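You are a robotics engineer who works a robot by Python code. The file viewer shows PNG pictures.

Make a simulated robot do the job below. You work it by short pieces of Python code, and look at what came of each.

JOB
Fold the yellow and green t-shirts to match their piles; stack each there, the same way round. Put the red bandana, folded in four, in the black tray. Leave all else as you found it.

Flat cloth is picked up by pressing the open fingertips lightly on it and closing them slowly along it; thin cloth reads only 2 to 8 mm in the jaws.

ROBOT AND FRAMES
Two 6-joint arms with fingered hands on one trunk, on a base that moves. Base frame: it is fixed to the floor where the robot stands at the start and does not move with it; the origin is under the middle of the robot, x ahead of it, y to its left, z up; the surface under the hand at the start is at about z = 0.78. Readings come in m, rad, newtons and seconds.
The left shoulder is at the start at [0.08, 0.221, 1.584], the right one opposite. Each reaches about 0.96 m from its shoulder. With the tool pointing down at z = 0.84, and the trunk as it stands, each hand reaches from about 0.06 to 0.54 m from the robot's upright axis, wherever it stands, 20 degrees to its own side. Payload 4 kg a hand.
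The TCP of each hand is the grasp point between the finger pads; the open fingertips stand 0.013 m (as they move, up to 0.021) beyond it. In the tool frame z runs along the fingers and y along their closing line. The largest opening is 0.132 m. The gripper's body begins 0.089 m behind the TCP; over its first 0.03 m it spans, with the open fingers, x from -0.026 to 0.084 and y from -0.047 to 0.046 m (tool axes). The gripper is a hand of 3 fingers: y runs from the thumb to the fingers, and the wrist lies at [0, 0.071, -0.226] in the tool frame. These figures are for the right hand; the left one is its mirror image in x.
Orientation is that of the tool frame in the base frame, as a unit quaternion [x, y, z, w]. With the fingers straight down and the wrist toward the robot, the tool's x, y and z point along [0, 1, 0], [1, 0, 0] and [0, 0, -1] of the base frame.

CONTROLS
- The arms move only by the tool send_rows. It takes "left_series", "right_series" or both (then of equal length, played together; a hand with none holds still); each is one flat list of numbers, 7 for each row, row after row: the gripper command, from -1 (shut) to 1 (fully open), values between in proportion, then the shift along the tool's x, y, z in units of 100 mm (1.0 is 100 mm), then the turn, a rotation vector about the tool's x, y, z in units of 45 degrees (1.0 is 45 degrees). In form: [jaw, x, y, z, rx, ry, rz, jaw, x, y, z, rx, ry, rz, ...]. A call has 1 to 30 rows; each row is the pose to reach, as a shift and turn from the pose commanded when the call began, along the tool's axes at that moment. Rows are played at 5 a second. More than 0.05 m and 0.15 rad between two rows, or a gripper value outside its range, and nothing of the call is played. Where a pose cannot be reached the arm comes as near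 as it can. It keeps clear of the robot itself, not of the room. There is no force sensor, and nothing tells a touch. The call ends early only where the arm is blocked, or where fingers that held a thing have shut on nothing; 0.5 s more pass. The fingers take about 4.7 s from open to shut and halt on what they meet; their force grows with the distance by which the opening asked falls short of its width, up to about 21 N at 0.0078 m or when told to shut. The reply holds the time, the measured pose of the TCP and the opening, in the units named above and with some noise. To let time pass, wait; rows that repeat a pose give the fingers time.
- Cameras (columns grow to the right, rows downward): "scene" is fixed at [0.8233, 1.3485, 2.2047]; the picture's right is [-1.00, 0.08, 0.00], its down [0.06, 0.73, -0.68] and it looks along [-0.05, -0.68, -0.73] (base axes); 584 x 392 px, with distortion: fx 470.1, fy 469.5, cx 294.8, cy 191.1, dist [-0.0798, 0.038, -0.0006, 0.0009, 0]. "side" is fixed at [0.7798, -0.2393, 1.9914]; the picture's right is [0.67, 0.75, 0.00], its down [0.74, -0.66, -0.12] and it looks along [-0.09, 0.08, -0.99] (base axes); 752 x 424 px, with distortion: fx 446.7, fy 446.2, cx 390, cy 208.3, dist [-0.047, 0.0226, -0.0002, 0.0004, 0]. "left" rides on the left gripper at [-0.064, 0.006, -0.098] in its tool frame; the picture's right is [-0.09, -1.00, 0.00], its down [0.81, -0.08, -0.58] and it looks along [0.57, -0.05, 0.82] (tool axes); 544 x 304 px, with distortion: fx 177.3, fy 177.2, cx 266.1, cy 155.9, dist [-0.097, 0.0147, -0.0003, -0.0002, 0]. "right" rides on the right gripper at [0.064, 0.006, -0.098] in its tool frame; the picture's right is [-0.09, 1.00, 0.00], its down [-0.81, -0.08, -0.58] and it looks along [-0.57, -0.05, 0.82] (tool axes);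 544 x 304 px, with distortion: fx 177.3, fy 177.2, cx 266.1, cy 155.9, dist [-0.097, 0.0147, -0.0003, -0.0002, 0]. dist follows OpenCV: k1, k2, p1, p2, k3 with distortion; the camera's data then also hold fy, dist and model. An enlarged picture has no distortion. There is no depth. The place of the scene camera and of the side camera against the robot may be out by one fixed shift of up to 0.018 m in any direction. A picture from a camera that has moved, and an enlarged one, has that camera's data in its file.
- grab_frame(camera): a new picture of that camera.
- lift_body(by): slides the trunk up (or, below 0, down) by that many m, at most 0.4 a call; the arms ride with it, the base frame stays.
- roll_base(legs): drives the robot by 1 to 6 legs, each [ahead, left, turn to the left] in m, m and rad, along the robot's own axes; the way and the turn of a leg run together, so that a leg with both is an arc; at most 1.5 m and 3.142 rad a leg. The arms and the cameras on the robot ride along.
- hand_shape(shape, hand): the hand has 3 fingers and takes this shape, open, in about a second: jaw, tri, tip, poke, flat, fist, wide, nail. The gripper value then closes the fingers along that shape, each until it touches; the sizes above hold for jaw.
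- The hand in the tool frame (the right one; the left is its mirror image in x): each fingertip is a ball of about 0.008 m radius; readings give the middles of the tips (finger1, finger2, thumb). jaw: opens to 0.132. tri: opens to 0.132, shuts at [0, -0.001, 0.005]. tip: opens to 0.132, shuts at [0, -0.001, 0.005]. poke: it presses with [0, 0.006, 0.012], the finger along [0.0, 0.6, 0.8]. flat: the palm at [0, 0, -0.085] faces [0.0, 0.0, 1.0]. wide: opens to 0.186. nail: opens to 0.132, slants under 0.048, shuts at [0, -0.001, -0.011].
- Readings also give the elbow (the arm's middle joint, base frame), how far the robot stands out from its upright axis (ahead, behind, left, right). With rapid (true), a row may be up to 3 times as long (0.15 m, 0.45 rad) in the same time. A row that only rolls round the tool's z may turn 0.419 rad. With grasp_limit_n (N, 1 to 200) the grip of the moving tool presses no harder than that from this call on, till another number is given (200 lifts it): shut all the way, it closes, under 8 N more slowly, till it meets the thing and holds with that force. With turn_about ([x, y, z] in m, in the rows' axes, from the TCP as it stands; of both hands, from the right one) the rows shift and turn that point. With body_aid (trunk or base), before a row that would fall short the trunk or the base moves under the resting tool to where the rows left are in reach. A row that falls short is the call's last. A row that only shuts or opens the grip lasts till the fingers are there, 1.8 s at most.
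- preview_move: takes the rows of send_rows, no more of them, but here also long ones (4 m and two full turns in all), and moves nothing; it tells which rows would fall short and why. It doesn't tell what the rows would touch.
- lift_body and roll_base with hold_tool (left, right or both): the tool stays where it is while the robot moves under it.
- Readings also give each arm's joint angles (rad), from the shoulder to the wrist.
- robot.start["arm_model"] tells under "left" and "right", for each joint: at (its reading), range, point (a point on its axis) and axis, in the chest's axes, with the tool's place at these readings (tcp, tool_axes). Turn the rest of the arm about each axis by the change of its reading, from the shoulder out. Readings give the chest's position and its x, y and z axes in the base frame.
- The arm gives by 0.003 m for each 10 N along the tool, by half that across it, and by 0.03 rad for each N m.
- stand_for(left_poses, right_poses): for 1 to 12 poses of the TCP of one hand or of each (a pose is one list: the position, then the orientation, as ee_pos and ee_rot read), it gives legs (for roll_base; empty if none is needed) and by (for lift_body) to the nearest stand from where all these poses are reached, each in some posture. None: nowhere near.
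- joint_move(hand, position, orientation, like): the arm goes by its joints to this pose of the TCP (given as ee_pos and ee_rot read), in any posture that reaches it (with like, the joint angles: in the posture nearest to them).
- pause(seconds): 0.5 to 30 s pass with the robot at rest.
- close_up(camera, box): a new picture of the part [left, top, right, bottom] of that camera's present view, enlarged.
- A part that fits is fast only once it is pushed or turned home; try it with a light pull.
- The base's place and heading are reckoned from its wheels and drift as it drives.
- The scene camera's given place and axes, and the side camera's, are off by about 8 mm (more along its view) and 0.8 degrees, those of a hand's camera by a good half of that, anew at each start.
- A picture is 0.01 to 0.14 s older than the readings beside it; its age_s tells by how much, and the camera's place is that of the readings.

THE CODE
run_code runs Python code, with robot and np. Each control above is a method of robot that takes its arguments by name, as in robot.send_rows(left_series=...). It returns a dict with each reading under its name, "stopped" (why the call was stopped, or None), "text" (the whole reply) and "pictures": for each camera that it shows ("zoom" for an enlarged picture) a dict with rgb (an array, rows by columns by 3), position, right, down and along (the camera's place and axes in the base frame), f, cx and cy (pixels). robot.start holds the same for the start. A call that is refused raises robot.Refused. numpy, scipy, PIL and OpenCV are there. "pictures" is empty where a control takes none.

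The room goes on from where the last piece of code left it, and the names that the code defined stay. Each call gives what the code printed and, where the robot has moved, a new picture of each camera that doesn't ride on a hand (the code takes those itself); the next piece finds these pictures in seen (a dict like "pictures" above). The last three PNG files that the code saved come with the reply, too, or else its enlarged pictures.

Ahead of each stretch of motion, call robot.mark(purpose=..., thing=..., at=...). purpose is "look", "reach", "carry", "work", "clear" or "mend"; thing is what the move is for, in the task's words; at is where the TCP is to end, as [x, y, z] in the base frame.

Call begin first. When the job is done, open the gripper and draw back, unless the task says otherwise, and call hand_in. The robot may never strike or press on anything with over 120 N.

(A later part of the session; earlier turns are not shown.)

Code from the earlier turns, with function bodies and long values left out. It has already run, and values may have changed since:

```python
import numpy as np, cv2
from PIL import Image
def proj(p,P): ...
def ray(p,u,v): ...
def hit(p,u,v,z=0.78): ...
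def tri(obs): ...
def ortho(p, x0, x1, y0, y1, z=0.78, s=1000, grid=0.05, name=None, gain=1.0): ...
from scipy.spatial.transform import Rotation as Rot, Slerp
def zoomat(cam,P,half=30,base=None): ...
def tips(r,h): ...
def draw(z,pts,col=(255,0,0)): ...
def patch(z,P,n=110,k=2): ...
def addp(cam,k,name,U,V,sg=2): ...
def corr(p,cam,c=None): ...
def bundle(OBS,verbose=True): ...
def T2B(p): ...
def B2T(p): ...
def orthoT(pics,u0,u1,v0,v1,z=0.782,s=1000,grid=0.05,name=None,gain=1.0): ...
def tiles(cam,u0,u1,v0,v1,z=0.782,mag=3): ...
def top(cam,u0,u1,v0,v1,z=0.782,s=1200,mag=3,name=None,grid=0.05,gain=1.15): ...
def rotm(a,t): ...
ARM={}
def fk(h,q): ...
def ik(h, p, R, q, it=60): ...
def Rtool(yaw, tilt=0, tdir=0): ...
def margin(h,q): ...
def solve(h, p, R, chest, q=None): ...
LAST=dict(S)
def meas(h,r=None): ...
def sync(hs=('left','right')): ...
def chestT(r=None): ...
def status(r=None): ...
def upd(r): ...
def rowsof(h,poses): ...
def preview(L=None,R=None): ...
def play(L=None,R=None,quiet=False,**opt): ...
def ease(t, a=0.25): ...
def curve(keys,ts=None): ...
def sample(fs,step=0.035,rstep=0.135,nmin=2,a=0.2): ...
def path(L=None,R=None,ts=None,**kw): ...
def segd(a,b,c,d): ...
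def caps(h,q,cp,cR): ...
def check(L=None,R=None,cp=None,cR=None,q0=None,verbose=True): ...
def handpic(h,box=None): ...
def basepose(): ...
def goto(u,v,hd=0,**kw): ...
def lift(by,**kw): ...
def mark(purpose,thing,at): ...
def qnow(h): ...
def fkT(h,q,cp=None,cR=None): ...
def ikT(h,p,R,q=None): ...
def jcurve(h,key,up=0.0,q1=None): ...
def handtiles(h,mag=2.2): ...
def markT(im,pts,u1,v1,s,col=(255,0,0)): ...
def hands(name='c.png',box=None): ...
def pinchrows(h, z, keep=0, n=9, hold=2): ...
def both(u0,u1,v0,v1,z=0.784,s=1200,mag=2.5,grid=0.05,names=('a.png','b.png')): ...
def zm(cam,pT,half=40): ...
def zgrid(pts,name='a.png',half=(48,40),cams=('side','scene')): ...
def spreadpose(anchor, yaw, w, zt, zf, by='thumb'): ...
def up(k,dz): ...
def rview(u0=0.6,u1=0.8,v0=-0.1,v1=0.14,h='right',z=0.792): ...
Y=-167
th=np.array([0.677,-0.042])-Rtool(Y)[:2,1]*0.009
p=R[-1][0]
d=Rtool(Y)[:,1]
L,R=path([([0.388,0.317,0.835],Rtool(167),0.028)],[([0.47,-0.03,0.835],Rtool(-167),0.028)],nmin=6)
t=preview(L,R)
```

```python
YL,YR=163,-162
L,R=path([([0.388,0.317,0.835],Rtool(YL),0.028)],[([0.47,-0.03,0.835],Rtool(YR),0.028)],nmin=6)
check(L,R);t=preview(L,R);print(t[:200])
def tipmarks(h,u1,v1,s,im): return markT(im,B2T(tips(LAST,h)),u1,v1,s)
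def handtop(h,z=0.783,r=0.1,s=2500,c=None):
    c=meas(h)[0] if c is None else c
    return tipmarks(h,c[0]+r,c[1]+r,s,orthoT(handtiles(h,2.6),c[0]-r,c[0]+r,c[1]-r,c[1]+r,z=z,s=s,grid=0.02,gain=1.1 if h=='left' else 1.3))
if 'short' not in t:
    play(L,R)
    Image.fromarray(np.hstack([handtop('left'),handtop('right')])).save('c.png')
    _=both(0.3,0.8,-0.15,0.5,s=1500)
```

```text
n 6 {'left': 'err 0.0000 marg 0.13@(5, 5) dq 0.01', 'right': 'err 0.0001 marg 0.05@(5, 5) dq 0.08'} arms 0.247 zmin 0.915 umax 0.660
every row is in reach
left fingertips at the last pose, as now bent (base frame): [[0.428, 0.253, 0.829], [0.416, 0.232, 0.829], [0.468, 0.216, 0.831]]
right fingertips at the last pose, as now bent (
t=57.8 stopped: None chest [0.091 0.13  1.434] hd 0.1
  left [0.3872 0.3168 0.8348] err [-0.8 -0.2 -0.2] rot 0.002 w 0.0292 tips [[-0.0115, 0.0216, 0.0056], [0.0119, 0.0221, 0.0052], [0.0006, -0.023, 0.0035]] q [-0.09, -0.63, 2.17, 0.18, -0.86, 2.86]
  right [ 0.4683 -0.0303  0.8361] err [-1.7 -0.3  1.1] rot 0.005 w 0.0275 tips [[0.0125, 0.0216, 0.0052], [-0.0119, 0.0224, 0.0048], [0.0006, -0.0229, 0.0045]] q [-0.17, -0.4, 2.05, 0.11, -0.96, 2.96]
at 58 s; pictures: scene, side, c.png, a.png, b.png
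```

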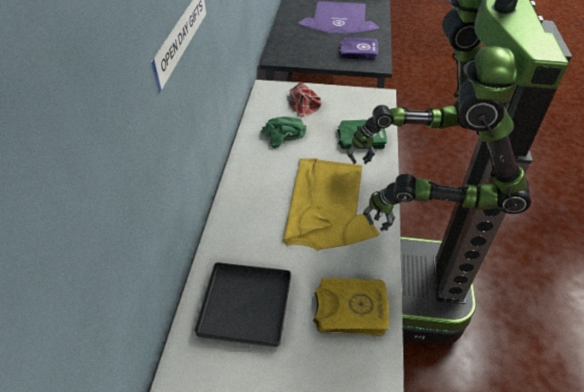

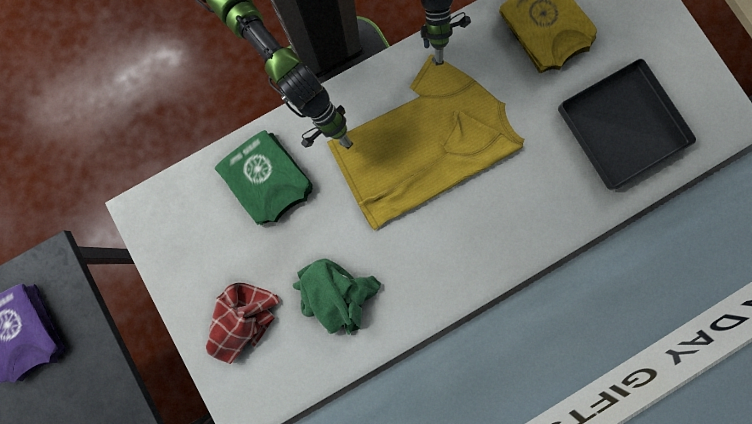

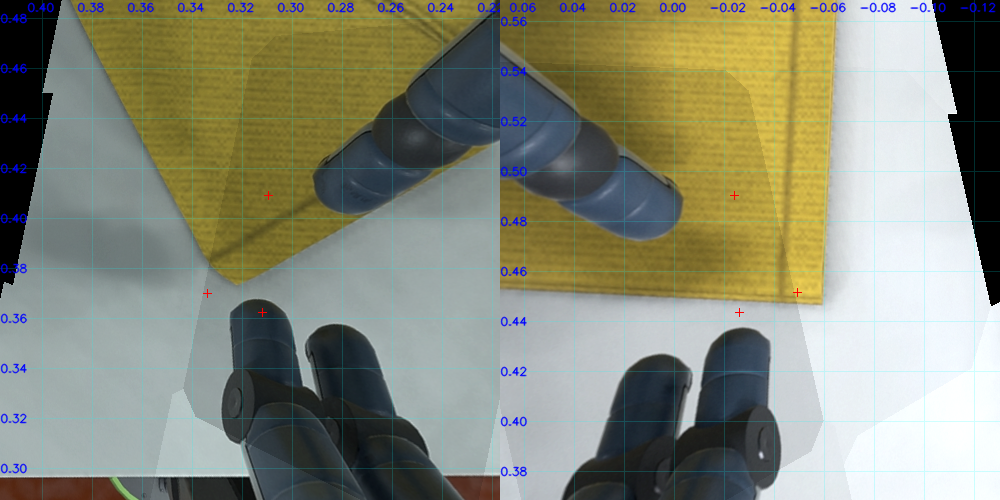

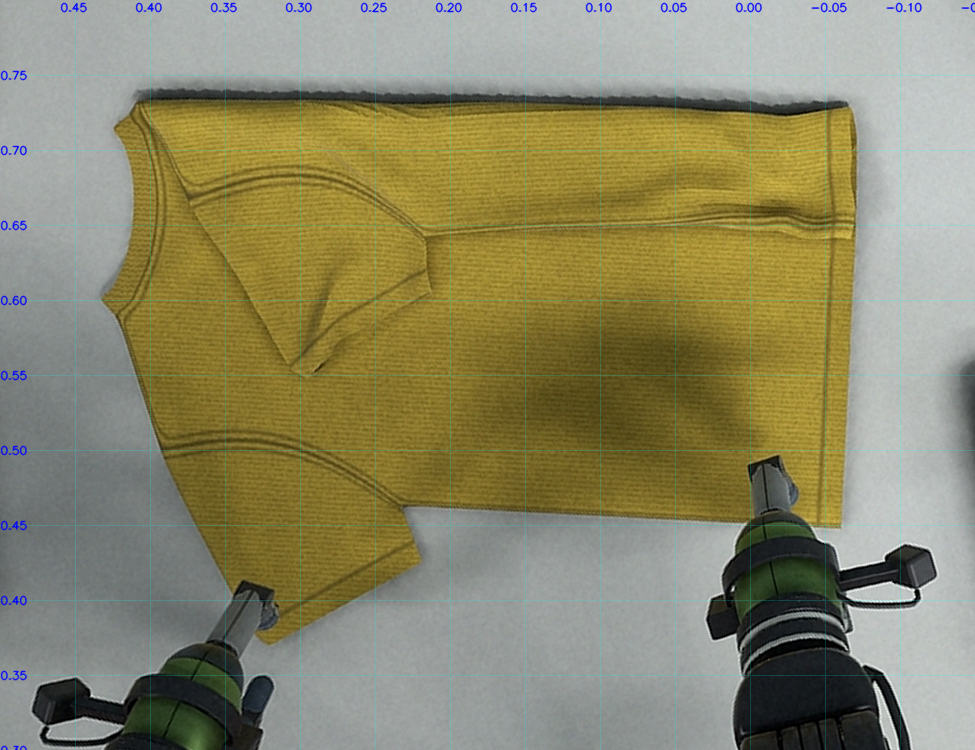

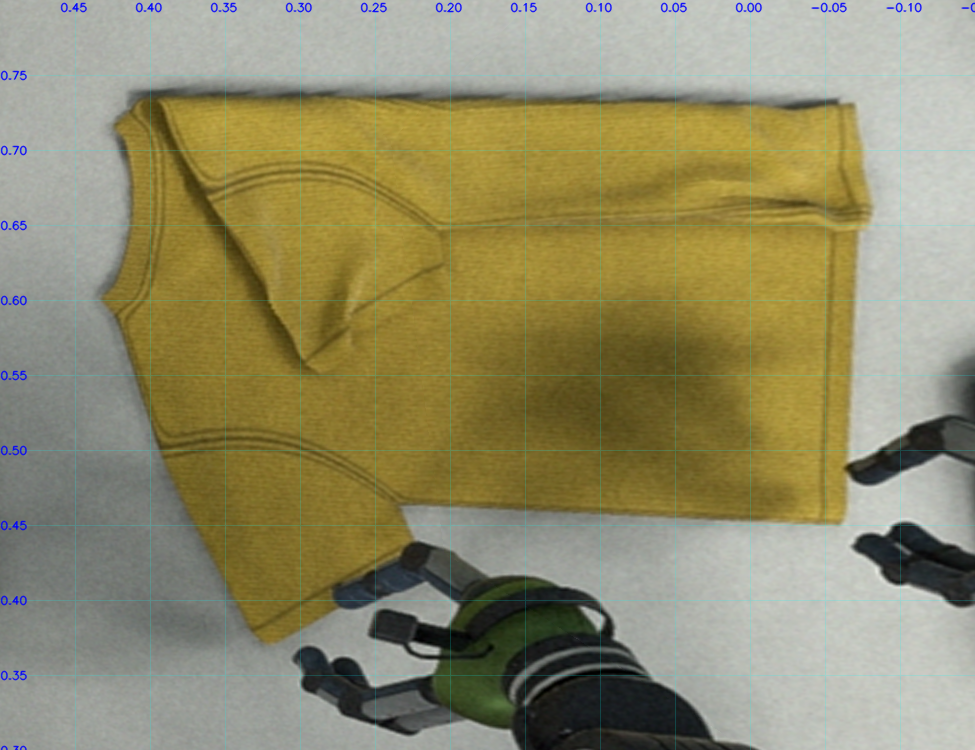

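```python
L,R=path([([0.393,0.319,0.7925],Rtool(YL),0.028)],[([0.463,-0.028,0.7925],Rtool(YR),0.028)],step=0.013,a=0.4)
print(preview(L,R)[:100])
play(L,R)
mark('work','pinch yellow t-shirt near side',[0.405,0.316,0.792])
play(pinchrows('left',0.792,-1,n=6),pinchrows('right',0.792,-1,n=6))
_=hands(box=[170,70,370,200])
```

```text
every row is in reach
left fingertips at the last pose, as now bent (base frame): [[0.436, 0.252, 0.
t=59.6 stopped: None chest [0.09  0.13  1.434] hd 0.1
  left [0.3928 0.319  0.7949] err [-0.2  0.   2.4] rot 0.009 w 0.0291 tips [[-0.0115, 0.0216, 0.0056], [0.0119, 0.0221, 0.0052], [0.0006, -0.023, 0.0035]] q [-0.07, -0.6, 2.04, 0.22, -0.76, 2.81]
  right [ 0.4632 -0.028   0.7955] err [0.2 0.  3. ] rot 0.011 w 0.0279 tips [[0.0125, 0.0216, 0.0052], [-0.0119, 0.0224, 0.0048], [0.0004, -0.0227, 0.0038]] q [-0.18, -0.4, 1.93, 0.11, -0.82, 2.96]
t=62.0 stopped: None chest [0.091 0.13  1.434] hd 0.1
  left [0.4037 0.3155 0.7924] err [-0.8  0.   0.4] rot 0.002 w 0.0066 tips [[-0.0123, 0.0056, 0.0029], [0.0126, 0.0075, 0.0036], [-0.0002, -0.0043, 0.0003]] q [-0.09, -0.57, 2.02, 0.19, -0.77, 2.84]
  right [ 0.4733 -0.0243  0.7925] err [-1.1 -0.   0.5] rot 0.004 w 0.0082 tips [[0.0116, 0.0078, 0.0031], [-0.0119, 0.0069, 0.0028], [-0.0004, -0.0034, 0.0008]] q [-0.19, -0.37, 1.9, 0.1, -0.83, 2.97]
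at 62 s; pictures: scene, side, c.png
```

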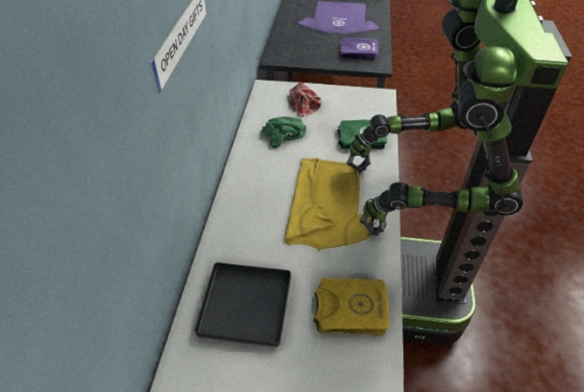

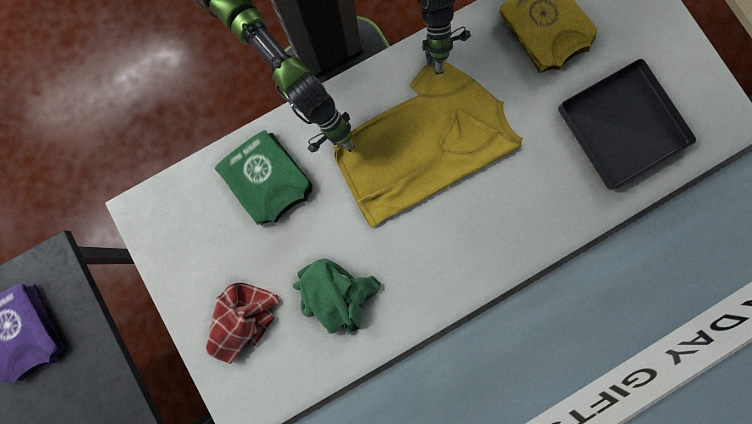

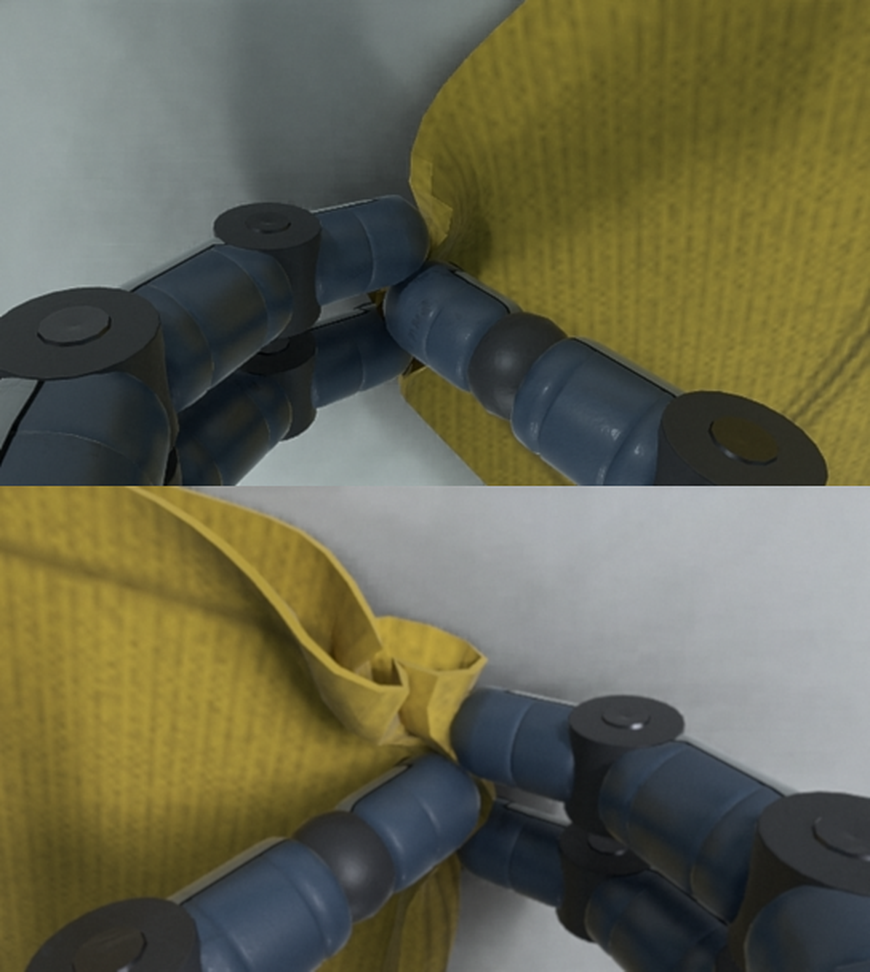

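```python
mark('work','fold near side of yellow t-shirt',[0.67,0.31,0.82])
L,R=path([([0.425,0.316,0.835],Rtool(YL),0)],[([0.480,-0.025,0.812],Rtool(YR),0)],step=0.012)
play(L,R)
_=hands()
_=both(0.3,0.8,-0.15,0.5,s=1500)
```

```text
t=63.5 stopped: None chest [0.091 0.13  1.434] hd 0.1
  left [0.4244 0.316  0.8353] err [-0.6  0.   0.3] rot 0.002 w 0.006 tips [[-0.0123, 0.0056, 0.0029], [0.0124, 0.0055, 0.0033], [-0.0002, -0.0043, 0.0003]] q [-0.08, -0.53, 2.12, 0.18, -0.91, 2.86]
  right [ 0.4791 -0.0256  0.8127] err [-0.9 -0.6  0.7] rot 0.004 w 0.008 tips [[0.0116, 0.0078, 0.0031], [-0.0119, 0.0069, 0.0028], [-0.0004, -0.0034, 0.0008]] q [-0.18, -0.36, 1.95, 0.11, -0.9, 2.97]
at 64 s; pictures: scene, side, c.png, a.png, b.png
```

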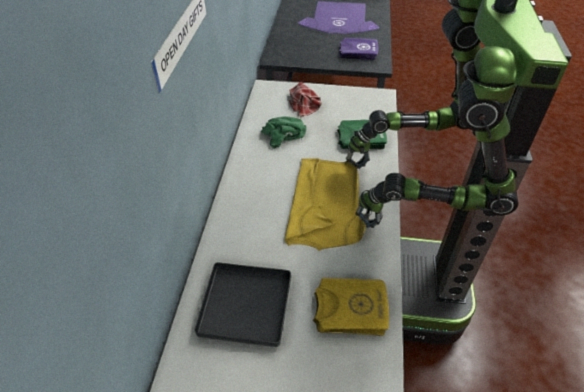

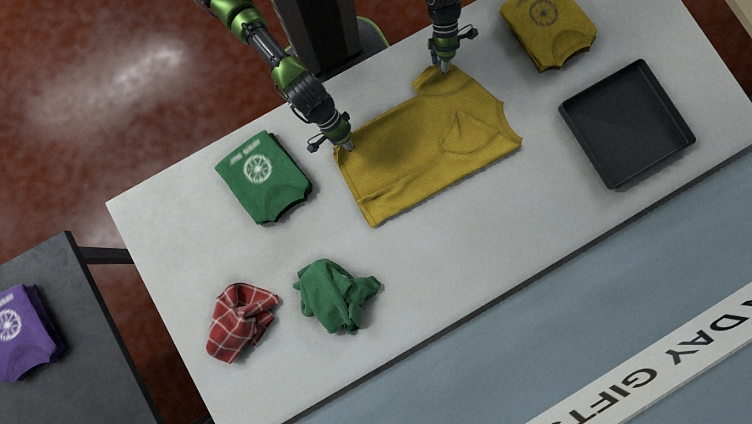

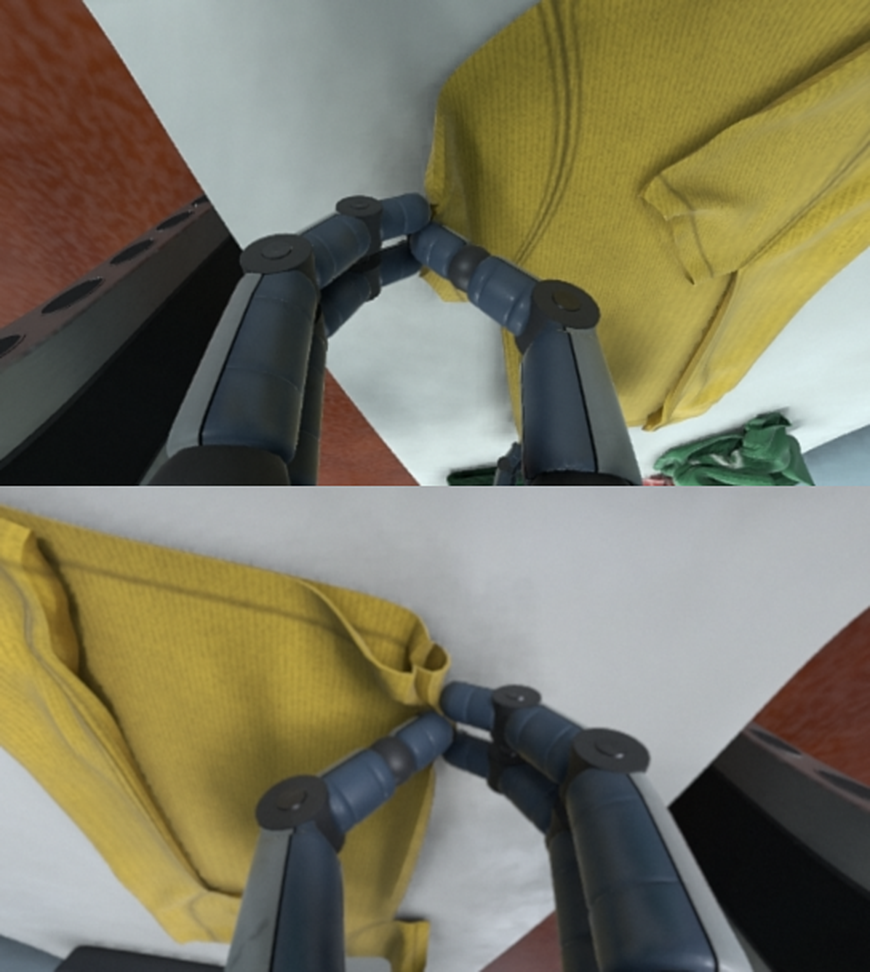

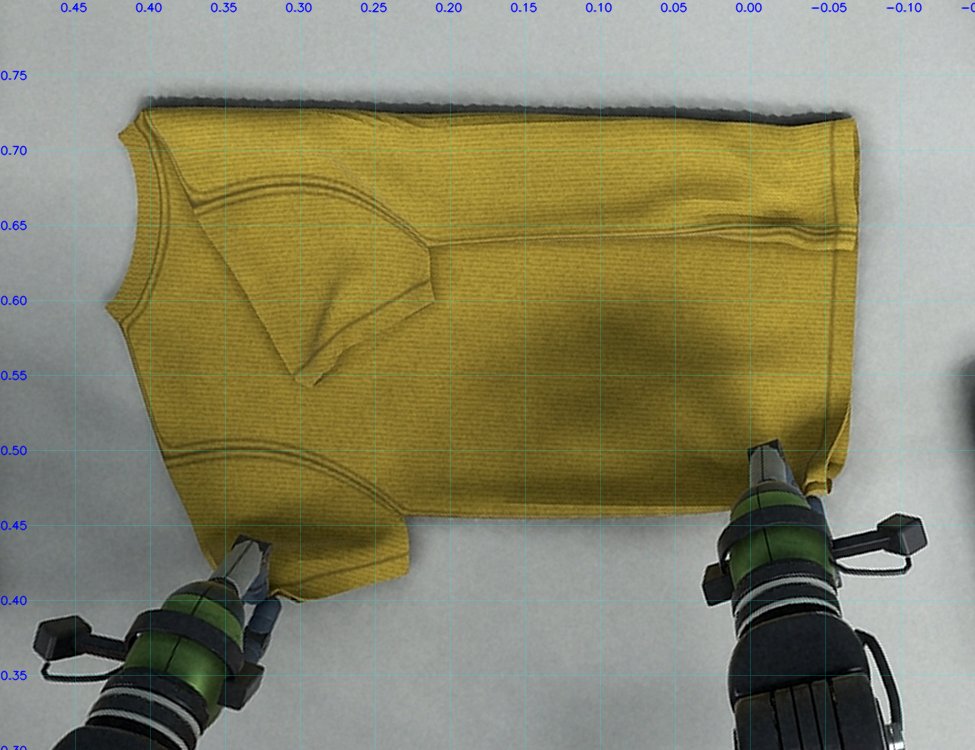

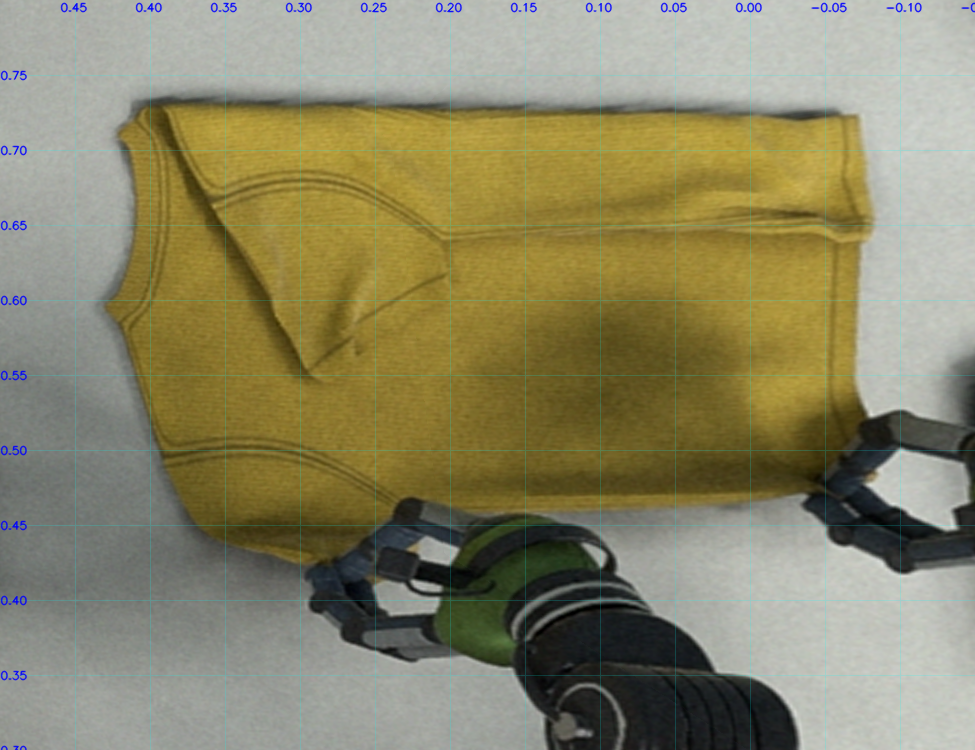

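```python
KL=[([0.478,0.316,0.885],Rtool(YL,-6),0),([0.545,0.313,0.905],Rtool(YL,-14),0),([0.61,0.310,0.877],Rtool(YL,-21),0),([0.668,0.308,0.825],Rtool(YL,-26),0)]
KR=[([0.503,-0.027,0.833],Rtool(YR,-6),0),([0.533,-0.028,0.842],Rtool(YR,-14),0),([0.562,-0.029,0.834],Rtool(YR,-21),0),([0.588,-0.030,0.815],Rtool(YR,-26),0)]
L,R=path(KL,KR,ts=[0,1,2,3,4.1],step=0.025)
check(L,R);t=preview(L,R);print(t[:200])
if 'short' not in t:
    play(L,R)
    _=both(0.45,0.8,-0.15,0.5,s=1500);_=hands()
```

```text
n 16 {'left': 'err 0.0001 marg 0.06@(8, 5) dq 0.14', 'right': 'err 0.0001 marg 0.04@(0, 5) dq 0.07'} arms 0.235 zmin 0.881 umax 0.782
every row is in reach
left fingertips at the last pose, as now bent (base frame): [[0.716, 0.176, 0.824], [0.705, 0.155, 0.827], [0.72, 0.161, 0.824]]
right fingertips at the last pose, as now bent (b
t=67.5 stopped: None chest [0.095 0.13  1.434] hd 0.1
  left [0.6675 0.3078 0.8251] err [-0.5 -0.2  0.1] rot 0.005 w 0.006 tips [[-0.0123, 0.0056, 0.0029], [0.0124, 0.0055, 0.0033], [-0.0002, -0.0043, 0.0003]] q [-0.04, 0.43, 1.11, 0.19, -1.3, 2.9]
  right [ 0.5876 -0.0301  0.815 ] err [-0.4 -0.1 -0. ] rot 0.007 w 0.0078 tips [[0.0116, 0.0078, 0.0031], [-0.0119, 0.0069, 0.0028], [-0.0004, -0.0034, 0.0008]] q [-0.09, 0.2, 1.41, 0.18, -1.37, 2.95]
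at 68 s; pictures: scene, side, a.png, b.png, c.png
```

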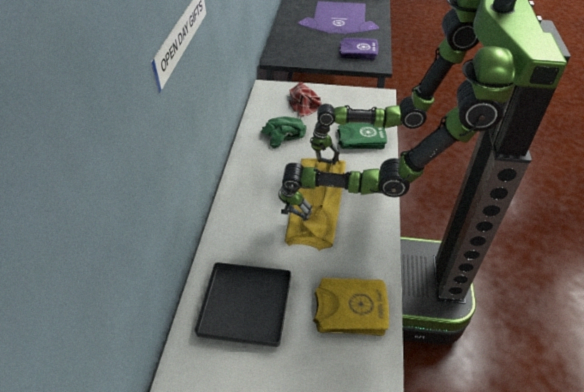

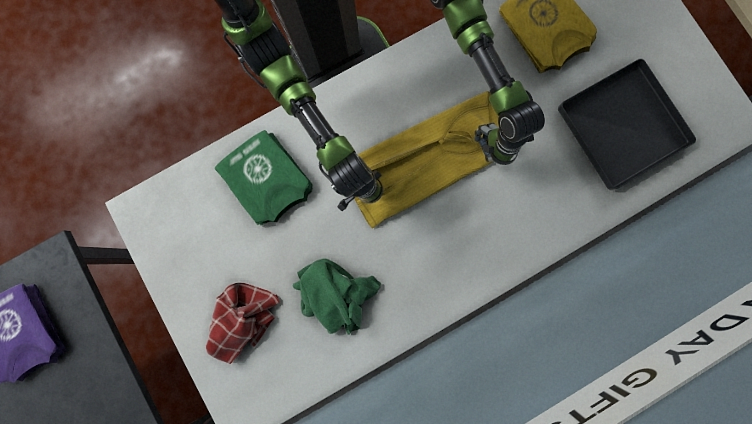

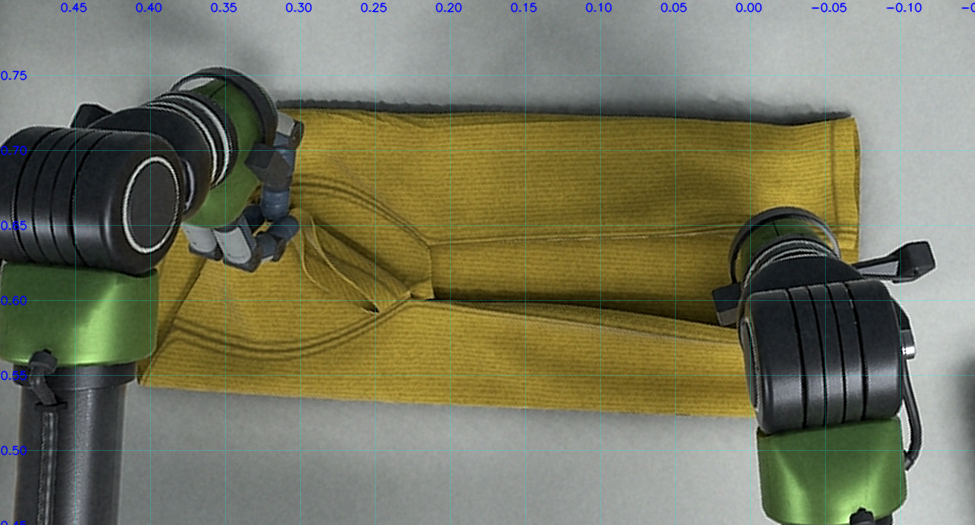

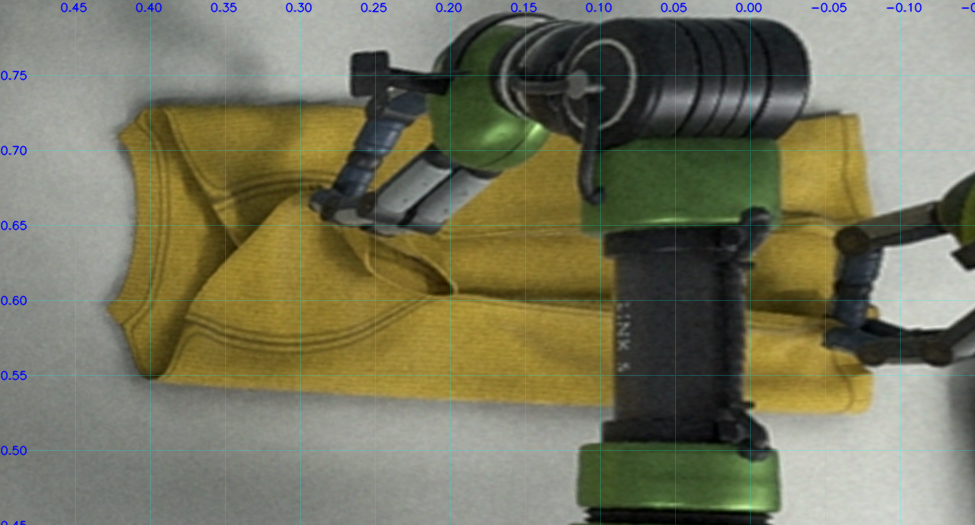

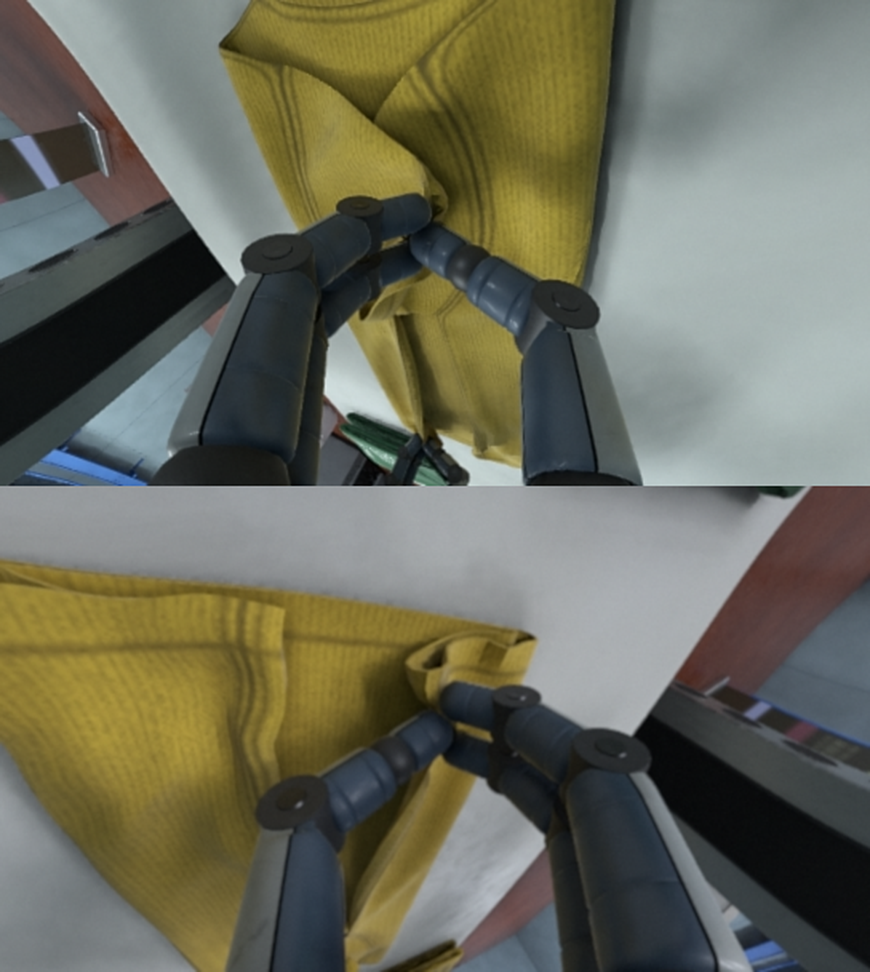

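```python
def at_tip(c,R,w,which):
    # pose that puts the centre of the 'fingers' or 'thumb' tips at c
    w_=max(w,0.002)
    o=np.array([0,w_/2+0.008,0.005]) if which=='fingers' else np.array([0,-(w_/2+0.0085),0.0036])
    return (np.asarray(c,float)-R@o,R,w)
def release_pat(c,yaw,tilt0,tdir,d,which,zflat,reach=0.03,w1=0.03):
    # c: trailing tip centre at start; d: unit direction of the fold
    out=[];c=np.array(c,float);d=np.array([*d,0.0])
    for i in range(1,7): out.append(at_tip(c,Rtool(yaw,tilt0*(1-i/7),tdir),w1*i/6,which))
    R=Rtool(yaw,0,tdir);c=np.r_[c[:2],zflat]
    for s,dz in[(0.15,0.006),(0.4,0.008),(0.67,0.007),(0.9,0.003),(1,-0.002),(1,-0.002),(1,0.008),(1.05,0.025)]:
        out.append(at_tip(c+d*s*reach+[0,0,dz],R,w1,which))
    return out
cl=[0.672,0.310,0.803];cr=[0.596,-0.033,0.798]
L,R=path([at_tip(cl,Rtool(YL,-26),0,'fingers')],[at_tip(cr,Rtool(YR,-26),0,'fingers')],step=0.008)
L+=release_pat(cl,YL,-26,0,(1,0),'fingers',0.798,0.032);R+=release_pat(cr,YR,-26,0,(1,0),'fingers',0.795,0.026)
L.append(up(L[-1],0.025));R.append(up(R[-1],0.025))
check(L,R);t=preview(L,R);print(t[:200])
if 'short' not in t:
    play(L,R)
    _=both(0.45,0.8,-0.15,0.5,s=1500);_=hands()
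```

```text
n 19 {'left': 'err 0.0002 marg 0.10@(0, 5) dq 0.10', 'right': 'err 0.0002 marg 0.06@(0, 5) dq 0.07'} arms 0.228 zmin 0.865 umax 0.796
every row is in reach
left fingertips at the last pose, as now bent (base frame): [[0.774, 0.159, 0.851], [0.763, 0.138, 0.851], [0.777, 0.144, 0.854]]
right fingertips at the last pose, as now bent (
t=71.9 stopped: None chest [0.094 0.13  1.434] hd 0.1
  left [0.7262 0.3034 0.8536] err [-1.4  0.1  0.6] rot 0.005 w 0.0292 tips [[-0.0128, 0.0231, 0.0044], [0.0117, 0.0226, 0.0056], [-0.0002, -0.0243, 0.0045]] q [-0.05, 0.28, 1.38, 0.19, -0.99, 2.85]
  right [ 0.6437 -0.026   0.8507] err [-1.5 -0.1  0.7] rot 0.003 w 0.0292 tips [[0.0124, 0.0236, 0.0059], [-0.0122, 0.0236, 0.0057], [0.0003, -0.0244, 0.0043]] q [-0.11, 0.06, 1.66, 0.15, -1.04, 2.9]
at 72 s; pictures: scene, side, a.png, b.png, c.png
```

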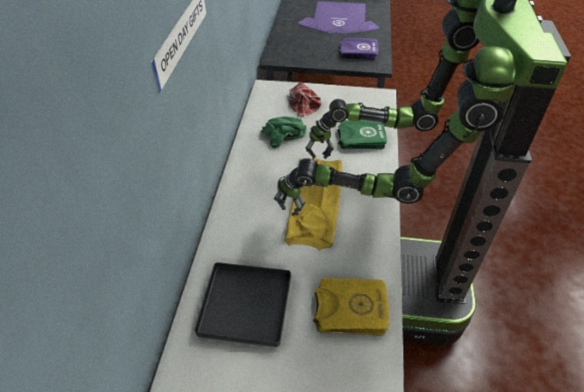

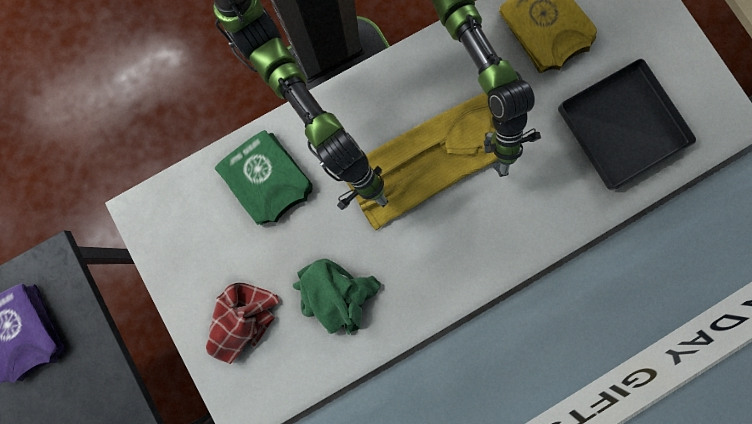

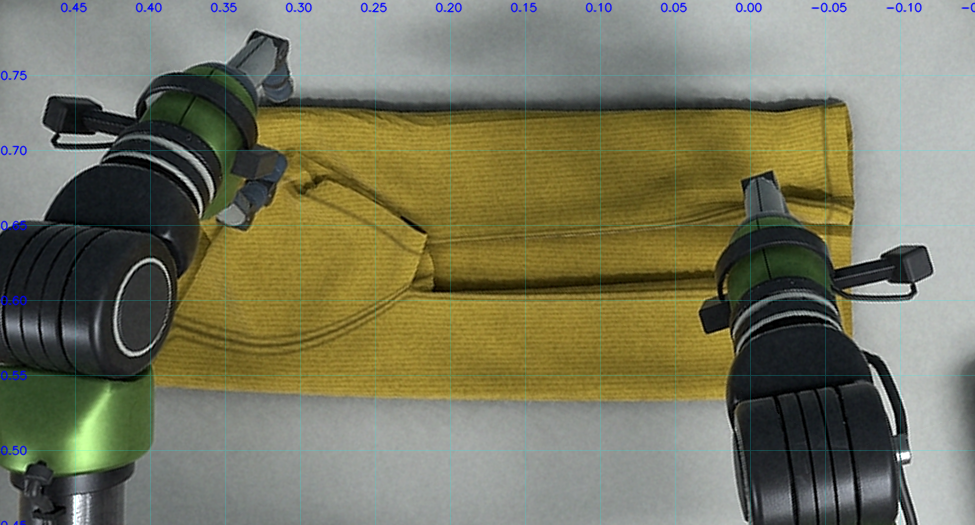

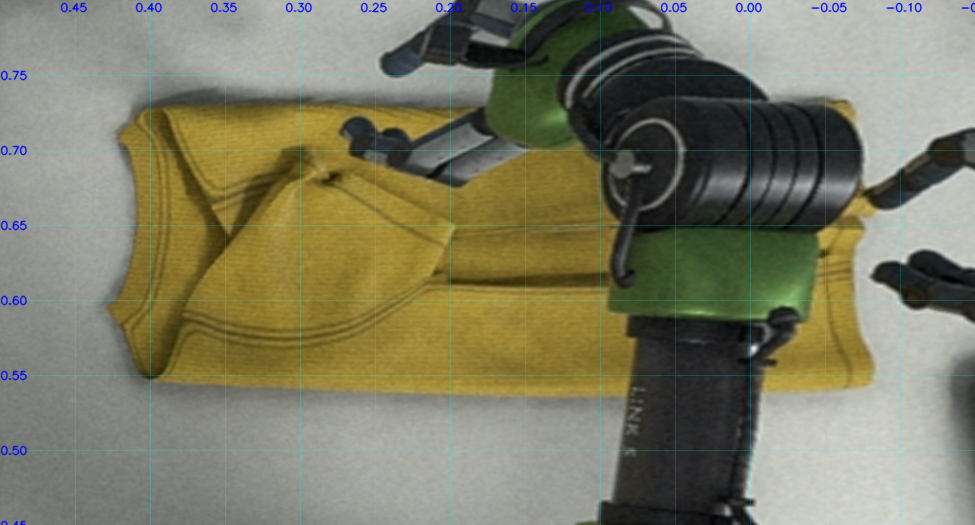

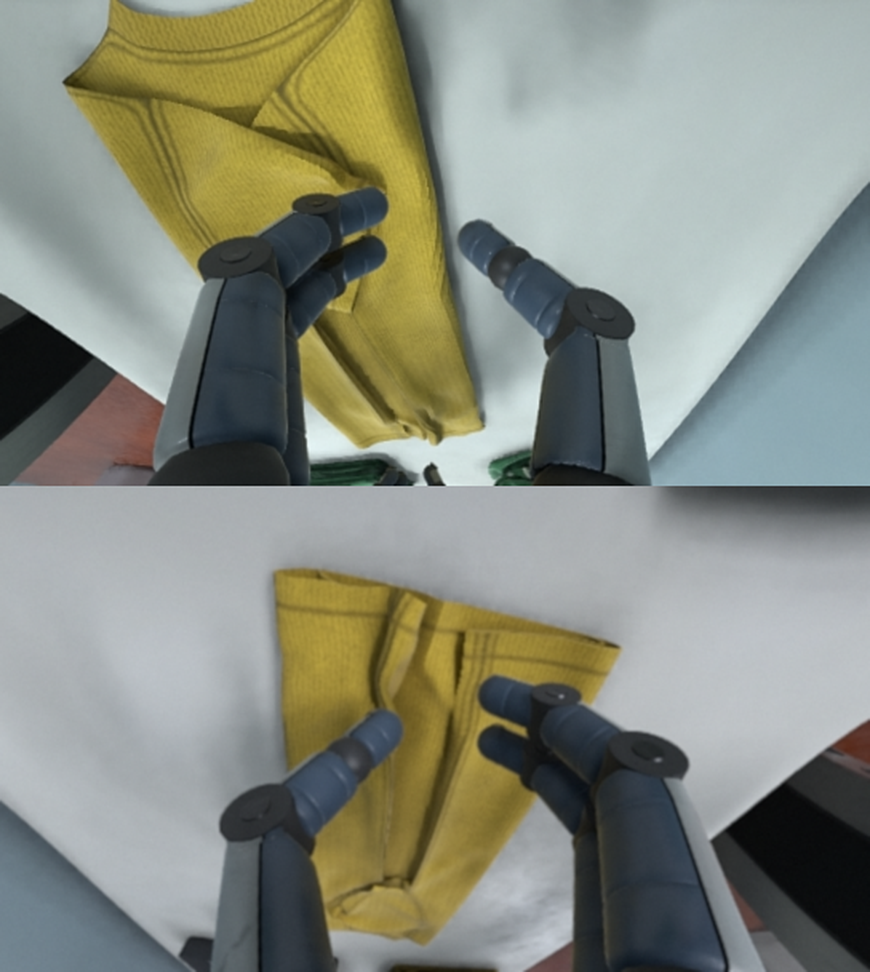

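```python
def evalstand(L,R,ur,vr,zc,hd=0):
    cp=np.array([ur,vr,zc]);cR=Rot.from_euler('z',hd,degrees=True).as_matrix();q0={}
    for h,Q in(('left',L),('right',R)):
        q,e=solve(h,cR.T@(Q[0][0]-cp),cR.T@Q[0][1],[0,0,0])
        if e>1e-3: return None
        q0[h]=q
    w,d,q=check(L,R,cp,cR,q0,verbose=False)
    if max(w['left'][0],w['right'][0])>1e-3: return None
    return round(w['left'][1],2),round(w['right'][1],2),round(d,3)
def K(u,v,z,yaw,t=0,td=0,w=0): return (np.array([u,v,z],float),Rtool(yaw,t,td),w)
arc=[(0.39,0.793,0),(0.33,0.89,6),(0.18,0.985,14),(0.04,0.89,21),(-0.04,0.82,25)]
Lh=[K(0.71,v,z,90,t,90) for v,z,t in arc];Rh=[K(0.562,v,z,-90,t,90) for v,z,t in arc]
for ur in[0.09,0.16,0.23]:
    for vr in[0.13,0.2,0.27,0.34]:
        print(ur,vr,[evalstand(Lh,Rh,ur,vr,zc) for zc in(1.38,1.434,1.49)])
```

```text
0.09 0.13 [None, None, None]
0.09 0.2 [None, None, None]
0.09 0.27 [None, None, None]
0.09 0.34 [None, None, None]
0.16 0.13 [(np.float64(0.03), np.float64(0.1), np.float64(-0.032)), None, None]
0.16 0.2 [None, None, None]
0.16 0.27 [None, None, None]
0.16 0.34 [None, None, None]
0.23 0.13 [None, (np.float64(0.1), np.float64(0.11), np.float64(-0.023)), None]
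0.23 0.2 [None, None, None]
0.23 0.27 [None, None, None]
0.23 0.34 [None, None, None]
at 72 s; pictures: none, as the robot has not moved
```

```python
GEO={}
for h in['left','right']:
    p,R,pts,axs=fk(h,np.zeros(6));A=ARM[h]
    GEO[h]=dict(s=pts[1],e=pts[2]-pts[1],w=pts[4]-pts[2],R0=R,a4=axs[3]/np.linalg.norm(axs[3]),a5=axs[4]/np.linalg.norm(axs[4]),a6=axs[5],wt=R.T@(pts[4]-p),sg=np.sign(axs[0][2]))
    print(h,{k:np.round(v,3).tolist() for k,v in GEO[h].items()})
import math
def aik(h,p,R):
    G=GEO[h];W=p+R@G['wt'];d=W-G['s'];az=math.atan2(d[1],d[0]);r=math.hypot(d[0],d[1]);D=math.hypot(r,d[2])
    L1=np.linalg.norm(G['e']);L2=np.linalg.norm(G['w']);o1=math.atan2(G['e'][0],-G['e'][2]);o2=math.atan2(G['w'][0],-G['w'][2])
    c=(D*D-L1*L1-L2*L2)/(2*L1*L2);short=max(0,D-(L1+L2)*0.999);c=min(c,0.996)
    b=math.acos(max(c,-1));a1=math.atan2(r,-d[2])-math.atan2(L2*math.sin(b),L1+L2*math.cos(b))
    q2=a1-o1;q3=a1+b-o2-q2;ph=q2+q3
    ca,sa,cp_,sp=math.cos(az),math.sin(az),math.cos(ph),math.sin(ph)
    Rz=np.array([[ca,-sa,0],[sa,ca,0],[0,0,1]]);Ry=np.array([[cp_,0,-sp],[0,1,0],[sp,0,cp_]])
    M=(Rz@Ry).T@R@G['R0'].T
    x=G['a4'];y=G['a5']-x*(x@G['a5']);y/=np.linalg.norm(y);B=np.array([x,y,np.cross(x,y)]).T;M=B.T@M@B
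    q5=-math.acos(np.clip(M[0,0],-1,1));q4=math.atan2(-M[1,0],M[2,0]);q6=math.atan2(-M[0,1],-M[0,2])*np.sign(G['a6']@x)
    E=G['s']+Rz@np.array([L1*math.sin(a1),0,-L1*math.cos(a1)])
    return np.array([az*G['sg'],q2,q3,q4,q5,q6]),short,E,W
cp,cR=chestT()
for h in['left','right']:
    p,R=meas(h);print(aik(h,cR.T@(p-cp),cR.T@R)[0].round(2),qnow(h))
    print(aik(h,ARM[h]['tcp'],ARM[h]['R'])[0].round(2),ARM[h]['q0'].round(2))
```

```text
left {'s': [0.075, 0.223, -0.0], 'e': [0.039, -0.001, -0.375], 'w': [-0.037, -0.001, -0.342], 'R0': [[0.0, 0.764, 0.645], [1.0, 0.001, -0.001], [-0.001, 0.645, -0.764]], 'a4': [-0.003, 0.001, 1.0], 'a5': [-0.0, -1.0, 0.001], 'a6': [-0.003, 0.001, 1.0], 'wt': [-0.0, 0.071, -0.226], 'sg': 1.0}
right {'s': [0.075, -0.218, 0.001], 'e': [0.039, -0.001, -0.375], 'w': [-0.037, -0.001, -0.342], 'R0': [[-0.0, 0.764, 0.645], [1.0, 0.001, -0.001], [-0.001, 0.645, -0.764]], 'a4': [0.003, -0.002, -1.0], 'a5': [0.0, -1.0, 0.001], 'a6': [0.003, -0.001, -1.0], 'wt': [-0.0, 0.071, -0.226], 'sg': -1.0}
[-0.06  0.29  1.37  0.18 -0.98  2.86] [-0.054  0.284  1.384  0.187 -0.988  2.848]
[-0.5   0.8   0.61  0.35 -2.02  0.56] [-0.5   0.8   0.61  0.35 -2.02  0.56]
[-0.1   0.07  1.64  0.16 -1.04  2.89] [-0.106  0.065  1.66   0.154 -1.042  2.904]
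[ 0.53  0.34  1.08 -0.37 -2.01 -0.59] [ 0.53  0.33  1.08 -0.37 -2.02 -0.59]
at 72 s; pictures: none, as the robot has not moved
```

```python
def acaps(h,p,R,E,W):
    sx=1 if h=='right' else -1
    return [(GEO[h]['s'],E,0.06),(E,W,0.055),(W,p+R@[0,0,-0.135],0.052),(p+R@[0,0,-0.1],p,0.03),(p+R@[0,0,-0.13],p+R@[sx*0.07,0.006,-0.105],0.018)]
TT=np.linspace(0,1,10)[:,None]
def capd(A,B):
    PA=np.concatenate([a+(b-a)*TT for a,b,r in A]);ra=np.repeat([c[2] for c in A],10)
    PB=np.concatenate([a+(b-a)*TT for a,b,r in B]);rb=np.repeat([c[2] for c in B],10)
    return (np.linalg.norm(PA[:,None]-PB[None],axis=2)-ra[:,None]-rb[None]).min()
def score(L,R,ur,vr,zc,hd=0,full=False):
    cp=np.array([ur,vr,zc]);cR=Rot.from_euler('z',hd,degrees=True).as_matrix();m=9;dm=9;det=[]
    n=len(L or R)
    for i in range(n):
        C=[];row=[]
        for h,Q in(('left',L),('right',R)):
            if not Q: continue
            p=cR.T@(Q[i][0]-cp);Rm=cR.T@Q[i][1];q,sh,E,W=aik(h,p,Rm)
            mg=margin(h,q);mg[2]-=0.25;mg[2]*=0.5
            body=(math.hypot(max(0,E[0]+0.05,-0.22-E[0]),max(0,abs(E[1])-0.13))-0.075)*4
            mm=min(mg.min(),body,-q[4]-0.1)-sh*5;m=min(m,mm);C.append(acaps(h,p,Rm,E,W));row.append((round(float(mm),2),q.round(2).tolist()))
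        if len(C)==2: d=capd(*C);dm=min(dm,d);row.append(round(float(d),3))
        det.append(row)
    return det if full else (float(m),float(dm))
def colclear(ur,hd):
    c,s=np.cos(np.radians(hd)),np.sin(np.radians(hd))
    return 0.29-max(ur+x*c-y*s for x in(-0.07,-0.21) for y in(-0.13,0.13))
def search(L,R,urs,vrs,zcs,hds=(0,),top=6):
    res=[]
    for ur in urs:
        for vr in vrs:
            for zc in zcs:
                for hd in hds:
                    if colclear(ur,hd)<0.06: continue
                    m,d=score(L,R,ur,vr,zc,hd);res.append((min(m,(d-0.005)*5),m,d,ur,vr,zc,hd))
    res.sort(reverse=True)
    for r in res[:top]: print(np.round(r,3).tolist())
    return res
arc=[(0.39,0.793),(0.33,0.87),(0.18,0.96),(0.04,0.88),(-0.04,0.82)]
for nm,yl,yr,tl in[('a',[90,95,100,100,100],[-90,-90,-90,-90,-90],[0,5,10,15,20]),('b',[105,110,115,115,115],[-100,-100,-100,-100,-100],[0,0,0,0,0]),('c',[-90,-90,-90,-90,-90],[-90,-90,-90,-90,-90],[0,5,10,15,20]),('d',[90,95,100,100,100],[90,90,90,90,90],[0,5,10,15,20])]:
    Lh=[K(0.71,v,z,y,t,90) for (v,z),y,t in zip(arc,yl,tl)];Rh=[K(0.562,v,z,y,t,90) for (v,z),y,t in zip(arc,yr,tl)]
    print(nm);_=search(Lh,Rh,[0.09,0.15,0.2,0.25],np.arange(0.1,0.6,0.06),[1.36,1.43,1.5],[0,-15,-30,-45],top=4)
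```

```text
a
[0.041, 0.041, 0.014, 0.25, 0.22, 1.5, -15.0]
[0.009, 0.06, 0.007, 0.15, 0.28, 1.43, -30.0]
[0.0, 0.038, 0.005, 0.2, 0.28, 1.43, -30.0]
[-0.0, 0.142, 0.005, 0.2, 0.22, 1.5, -30.0]
b
[0.062, 0.116, 0.017, 0.25, 0.28, 1.5, -15.0]
[0.062, 0.193, 0.017, 0.2, 0.28, 1.5, -30.0]
[0.062, 0.088, 0.017, 0.15, 0.4, 1.43, -45.0]
[0.062, 0.184, 0.017, 0.15, 0.34, 1.43, -30.0]
c
[-0.382, -0.334, -0.071, 0.15, 0.22, 1.5, -45.0]
[-0.39, -0.271, -0.073, 0.2, 0.16, 1.5, -30.0]
[-0.393, -0.352, -0.074, 0.09, 0.1, 1.36, -45.0]
[-0.397, -0.397, -0.061, 0.25, 0.16, 1.5, -15.0]
d
[-0.304, -0.304, -0.05, 0.25, 0.4, 1.36, -15.0]
[-0.328, -0.328, -0.06, 0.15, 0.4, 1.5, -45.0]
[-0.331, -0.263, -0.061, 0.2, 0.34, 1.5, -30.0]
[-0.344, -0.217, -0.064, 0.15, 0.46, 1.36, -45.0]
at 72 s; pictures: none, as the robot has not moved
```

```python
arc=[(0.40,0.793),(0.385,0.793),(0.34,0.87),(0.18,0.97),(0.04,0.88),(-0.04,0.815),(-0.07,0.80),(0.17,0.80),(0.15,0.9)]
for nm,yl,yr,tl in[('b',[100,100,105,110,105,100,100,100,100],[-90]*9,[0,0,0,5,10,15,0,0,0]),('e',[92,92,100,105,100,95,95,92,95],[-80,-80,-85,-90,-90,-90,-90,-90,-90],[0,0,0,5,10,15,0,0,0])]:
    Lh=[K(0.708,v,z,y,t,90) for (v,z),y,t in zip(arc,yl,tl)];Rh=[K(0.566,v,z,y,t,90) for (v,z),y,t in zip(arc,yr,tl)]
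    print(nm);res=search(Lh,Rh,[0.12,0.15,0.18,0.21],np.arange(0.22,0.48,0.03),[1.40,1.434,1.47,1.5],[-20,-30,-40],top=6)
    for r in score(Lh,Rh,*res[0][3:],full=True): print(r)
```

```text
b
[0.016, 0.075, 0.008, 0.18, 0.34, 1.434, -40.0]
[0.016, 0.162, 0.008, 0.18, 0.31, 1.47, -40.0]
[0.016, 0.019, 0.008, 0.18, 0.34, 1.47, -40.0]
[0.016, 0.104, 0.008, 0.15, 0.34, 1.434, -40.0]
[0.016, 0.124, 0.008, 0.21, 0.25, 1.47, -20.0]
[0.016, 0.043, 0.008, 0.21, 0.31, 1.434, -30.0]
[(0.22, [0.72, -0.18, 1.74, 0.69, -1.47, 1.69]), (0.38, [-1.11, 0.39, 1.05, 0.68, -1.21, 1.8]), 0.008]
[(0.22, [0.67, -0.18, 1.74, 0.69, -1.44, 1.72]), (0.4, [-1.08, 0.37, 1.08, 0.68, -1.23, 1.79]), 0.008]
[(0.17, [0.52, -0.18, 1.97, 0.63, -1.47, 2.05]), (0.45, [-1.0, 0.3, 1.41, 0.66, -1.49, 1.89]), 0.008]
[(0.15, [0.04, 0.08, 2.01, 0.29, -1.54, 2.65]), (0.1, [-0.63, 0.28, 1.7, 0.84, -1.91, 1.82]), 0.008]
[(0.29, [-0.21, 0.33, 1.42, 0.17, -1.24, 2.71]), (0.08, [-0.31, 0.34, 1.32, 0.86, -1.93, 1.39]), 0.008]
[(0.21, [-0.31, 0.65, 0.7, 0.16, -0.94, 2.67]), (0.15, [-0.14, 0.55, 0.77, 0.81, -1.85, 1.03]), 0.008]
[(0.24, [-0.28, 0.57, 0.77, 0.4, -0.73, 2.5]), (0.25, [-0.18, 0.48, 0.92, 0.61, -1.76, 1.06]), 0.008]
[(0.37, [0.08, 0.01, 1.57, 0.53, -1.11, 2.24]), (0.44, [-0.65, 0.25, 1.27, 0.7, -1.57, 1.5]), 0.008]
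[(0.25, [0.04, 0.05, 1.81, 0.46, -1.34, 2.42]), (0.19, [-0.6, 0.25, 1.56, 0.72, -1.82, 1.65]), 0.008]
e
[0.014, 0.168, 0.008, 0.18, 0.31, 1.47, -40.0]
[0.014, 0.075, 0.008, 0.18, 0.34, 1.434, -40.0]
[0.014, 0.174, 0.008, 0.21, 0.25, 1.5, -30.0]
[0.014, 0.151, 0.008, 0.21, 0.28, 1.47, -30.0]
[0.014, 0.09, 0.008, 0.18, 0.28, 1.47, -30.0]
[0.014, 0.076, 0.008, 0.18, 0.31, 1.434, -30.0]
[(0.29, [0.82, -0.13, 1.59, 0.7, -1.54, 1.44]), (0.2, [-1.15, 0.54, 0.68, 0.75, -1.13, 1.55]), 0.008]
[(0.28, [0.77, -0.13, 1.59, 0.7, -1.51, 1.47]), (0.23, [-1.13, 0.51, 0.74, 0.74, -1.17, 1.55]), 0.008]
[(0.21, [0.63, -0.18, 1.86, 0.67, -1.5, 1.84]), (0.47, [-1.05, 0.35, 1.23, 0.68, -1.41, 1.78]), 0.008]
[(0.17, [0.11, 0.01, 1.98, 0.38, -1.5, 2.48]), (0.21, [-0.69, 0.25, 1.63, 0.81, -1.8, 1.79]), 0.008]
[(0.44, [-0.16, 0.27, 1.4, 0.26, -1.21, 2.56]), (0.18, [-0.36, 0.32, 1.25, 0.84, -1.83, 1.35]), 0.008]
[(0.19, [-0.27, 0.61, 0.67, 0.25, -0.9, 2.5]), (0.18, [-0.19, 0.55, 0.65, 0.81, -1.74, 0.97]), 0.008]
[(0.22, [-0.23, 0.53, 0.72, 0.54, -0.71, 2.28]), (0.27, [-0.23, 0.47, 0.82, 0.61, -1.64, 1.04]), 0.008]
[(0.42, [0.16, 0.0, 1.47, 0.64, -1.14, 1.97]), (0.42, [-0.71, 0.27, 1.13, 0.71, -1.44, 1.47]), 0.008]
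[(0.28, [0.11, 0.01, 1.76, 0.54, -1.33, 2.23]), (0.31, [-0.67, 0.23, 1.47, 0.7, -1.7, 1.64]), 0.008]
at 72 s; pictures: none, as the robot has not moved
```

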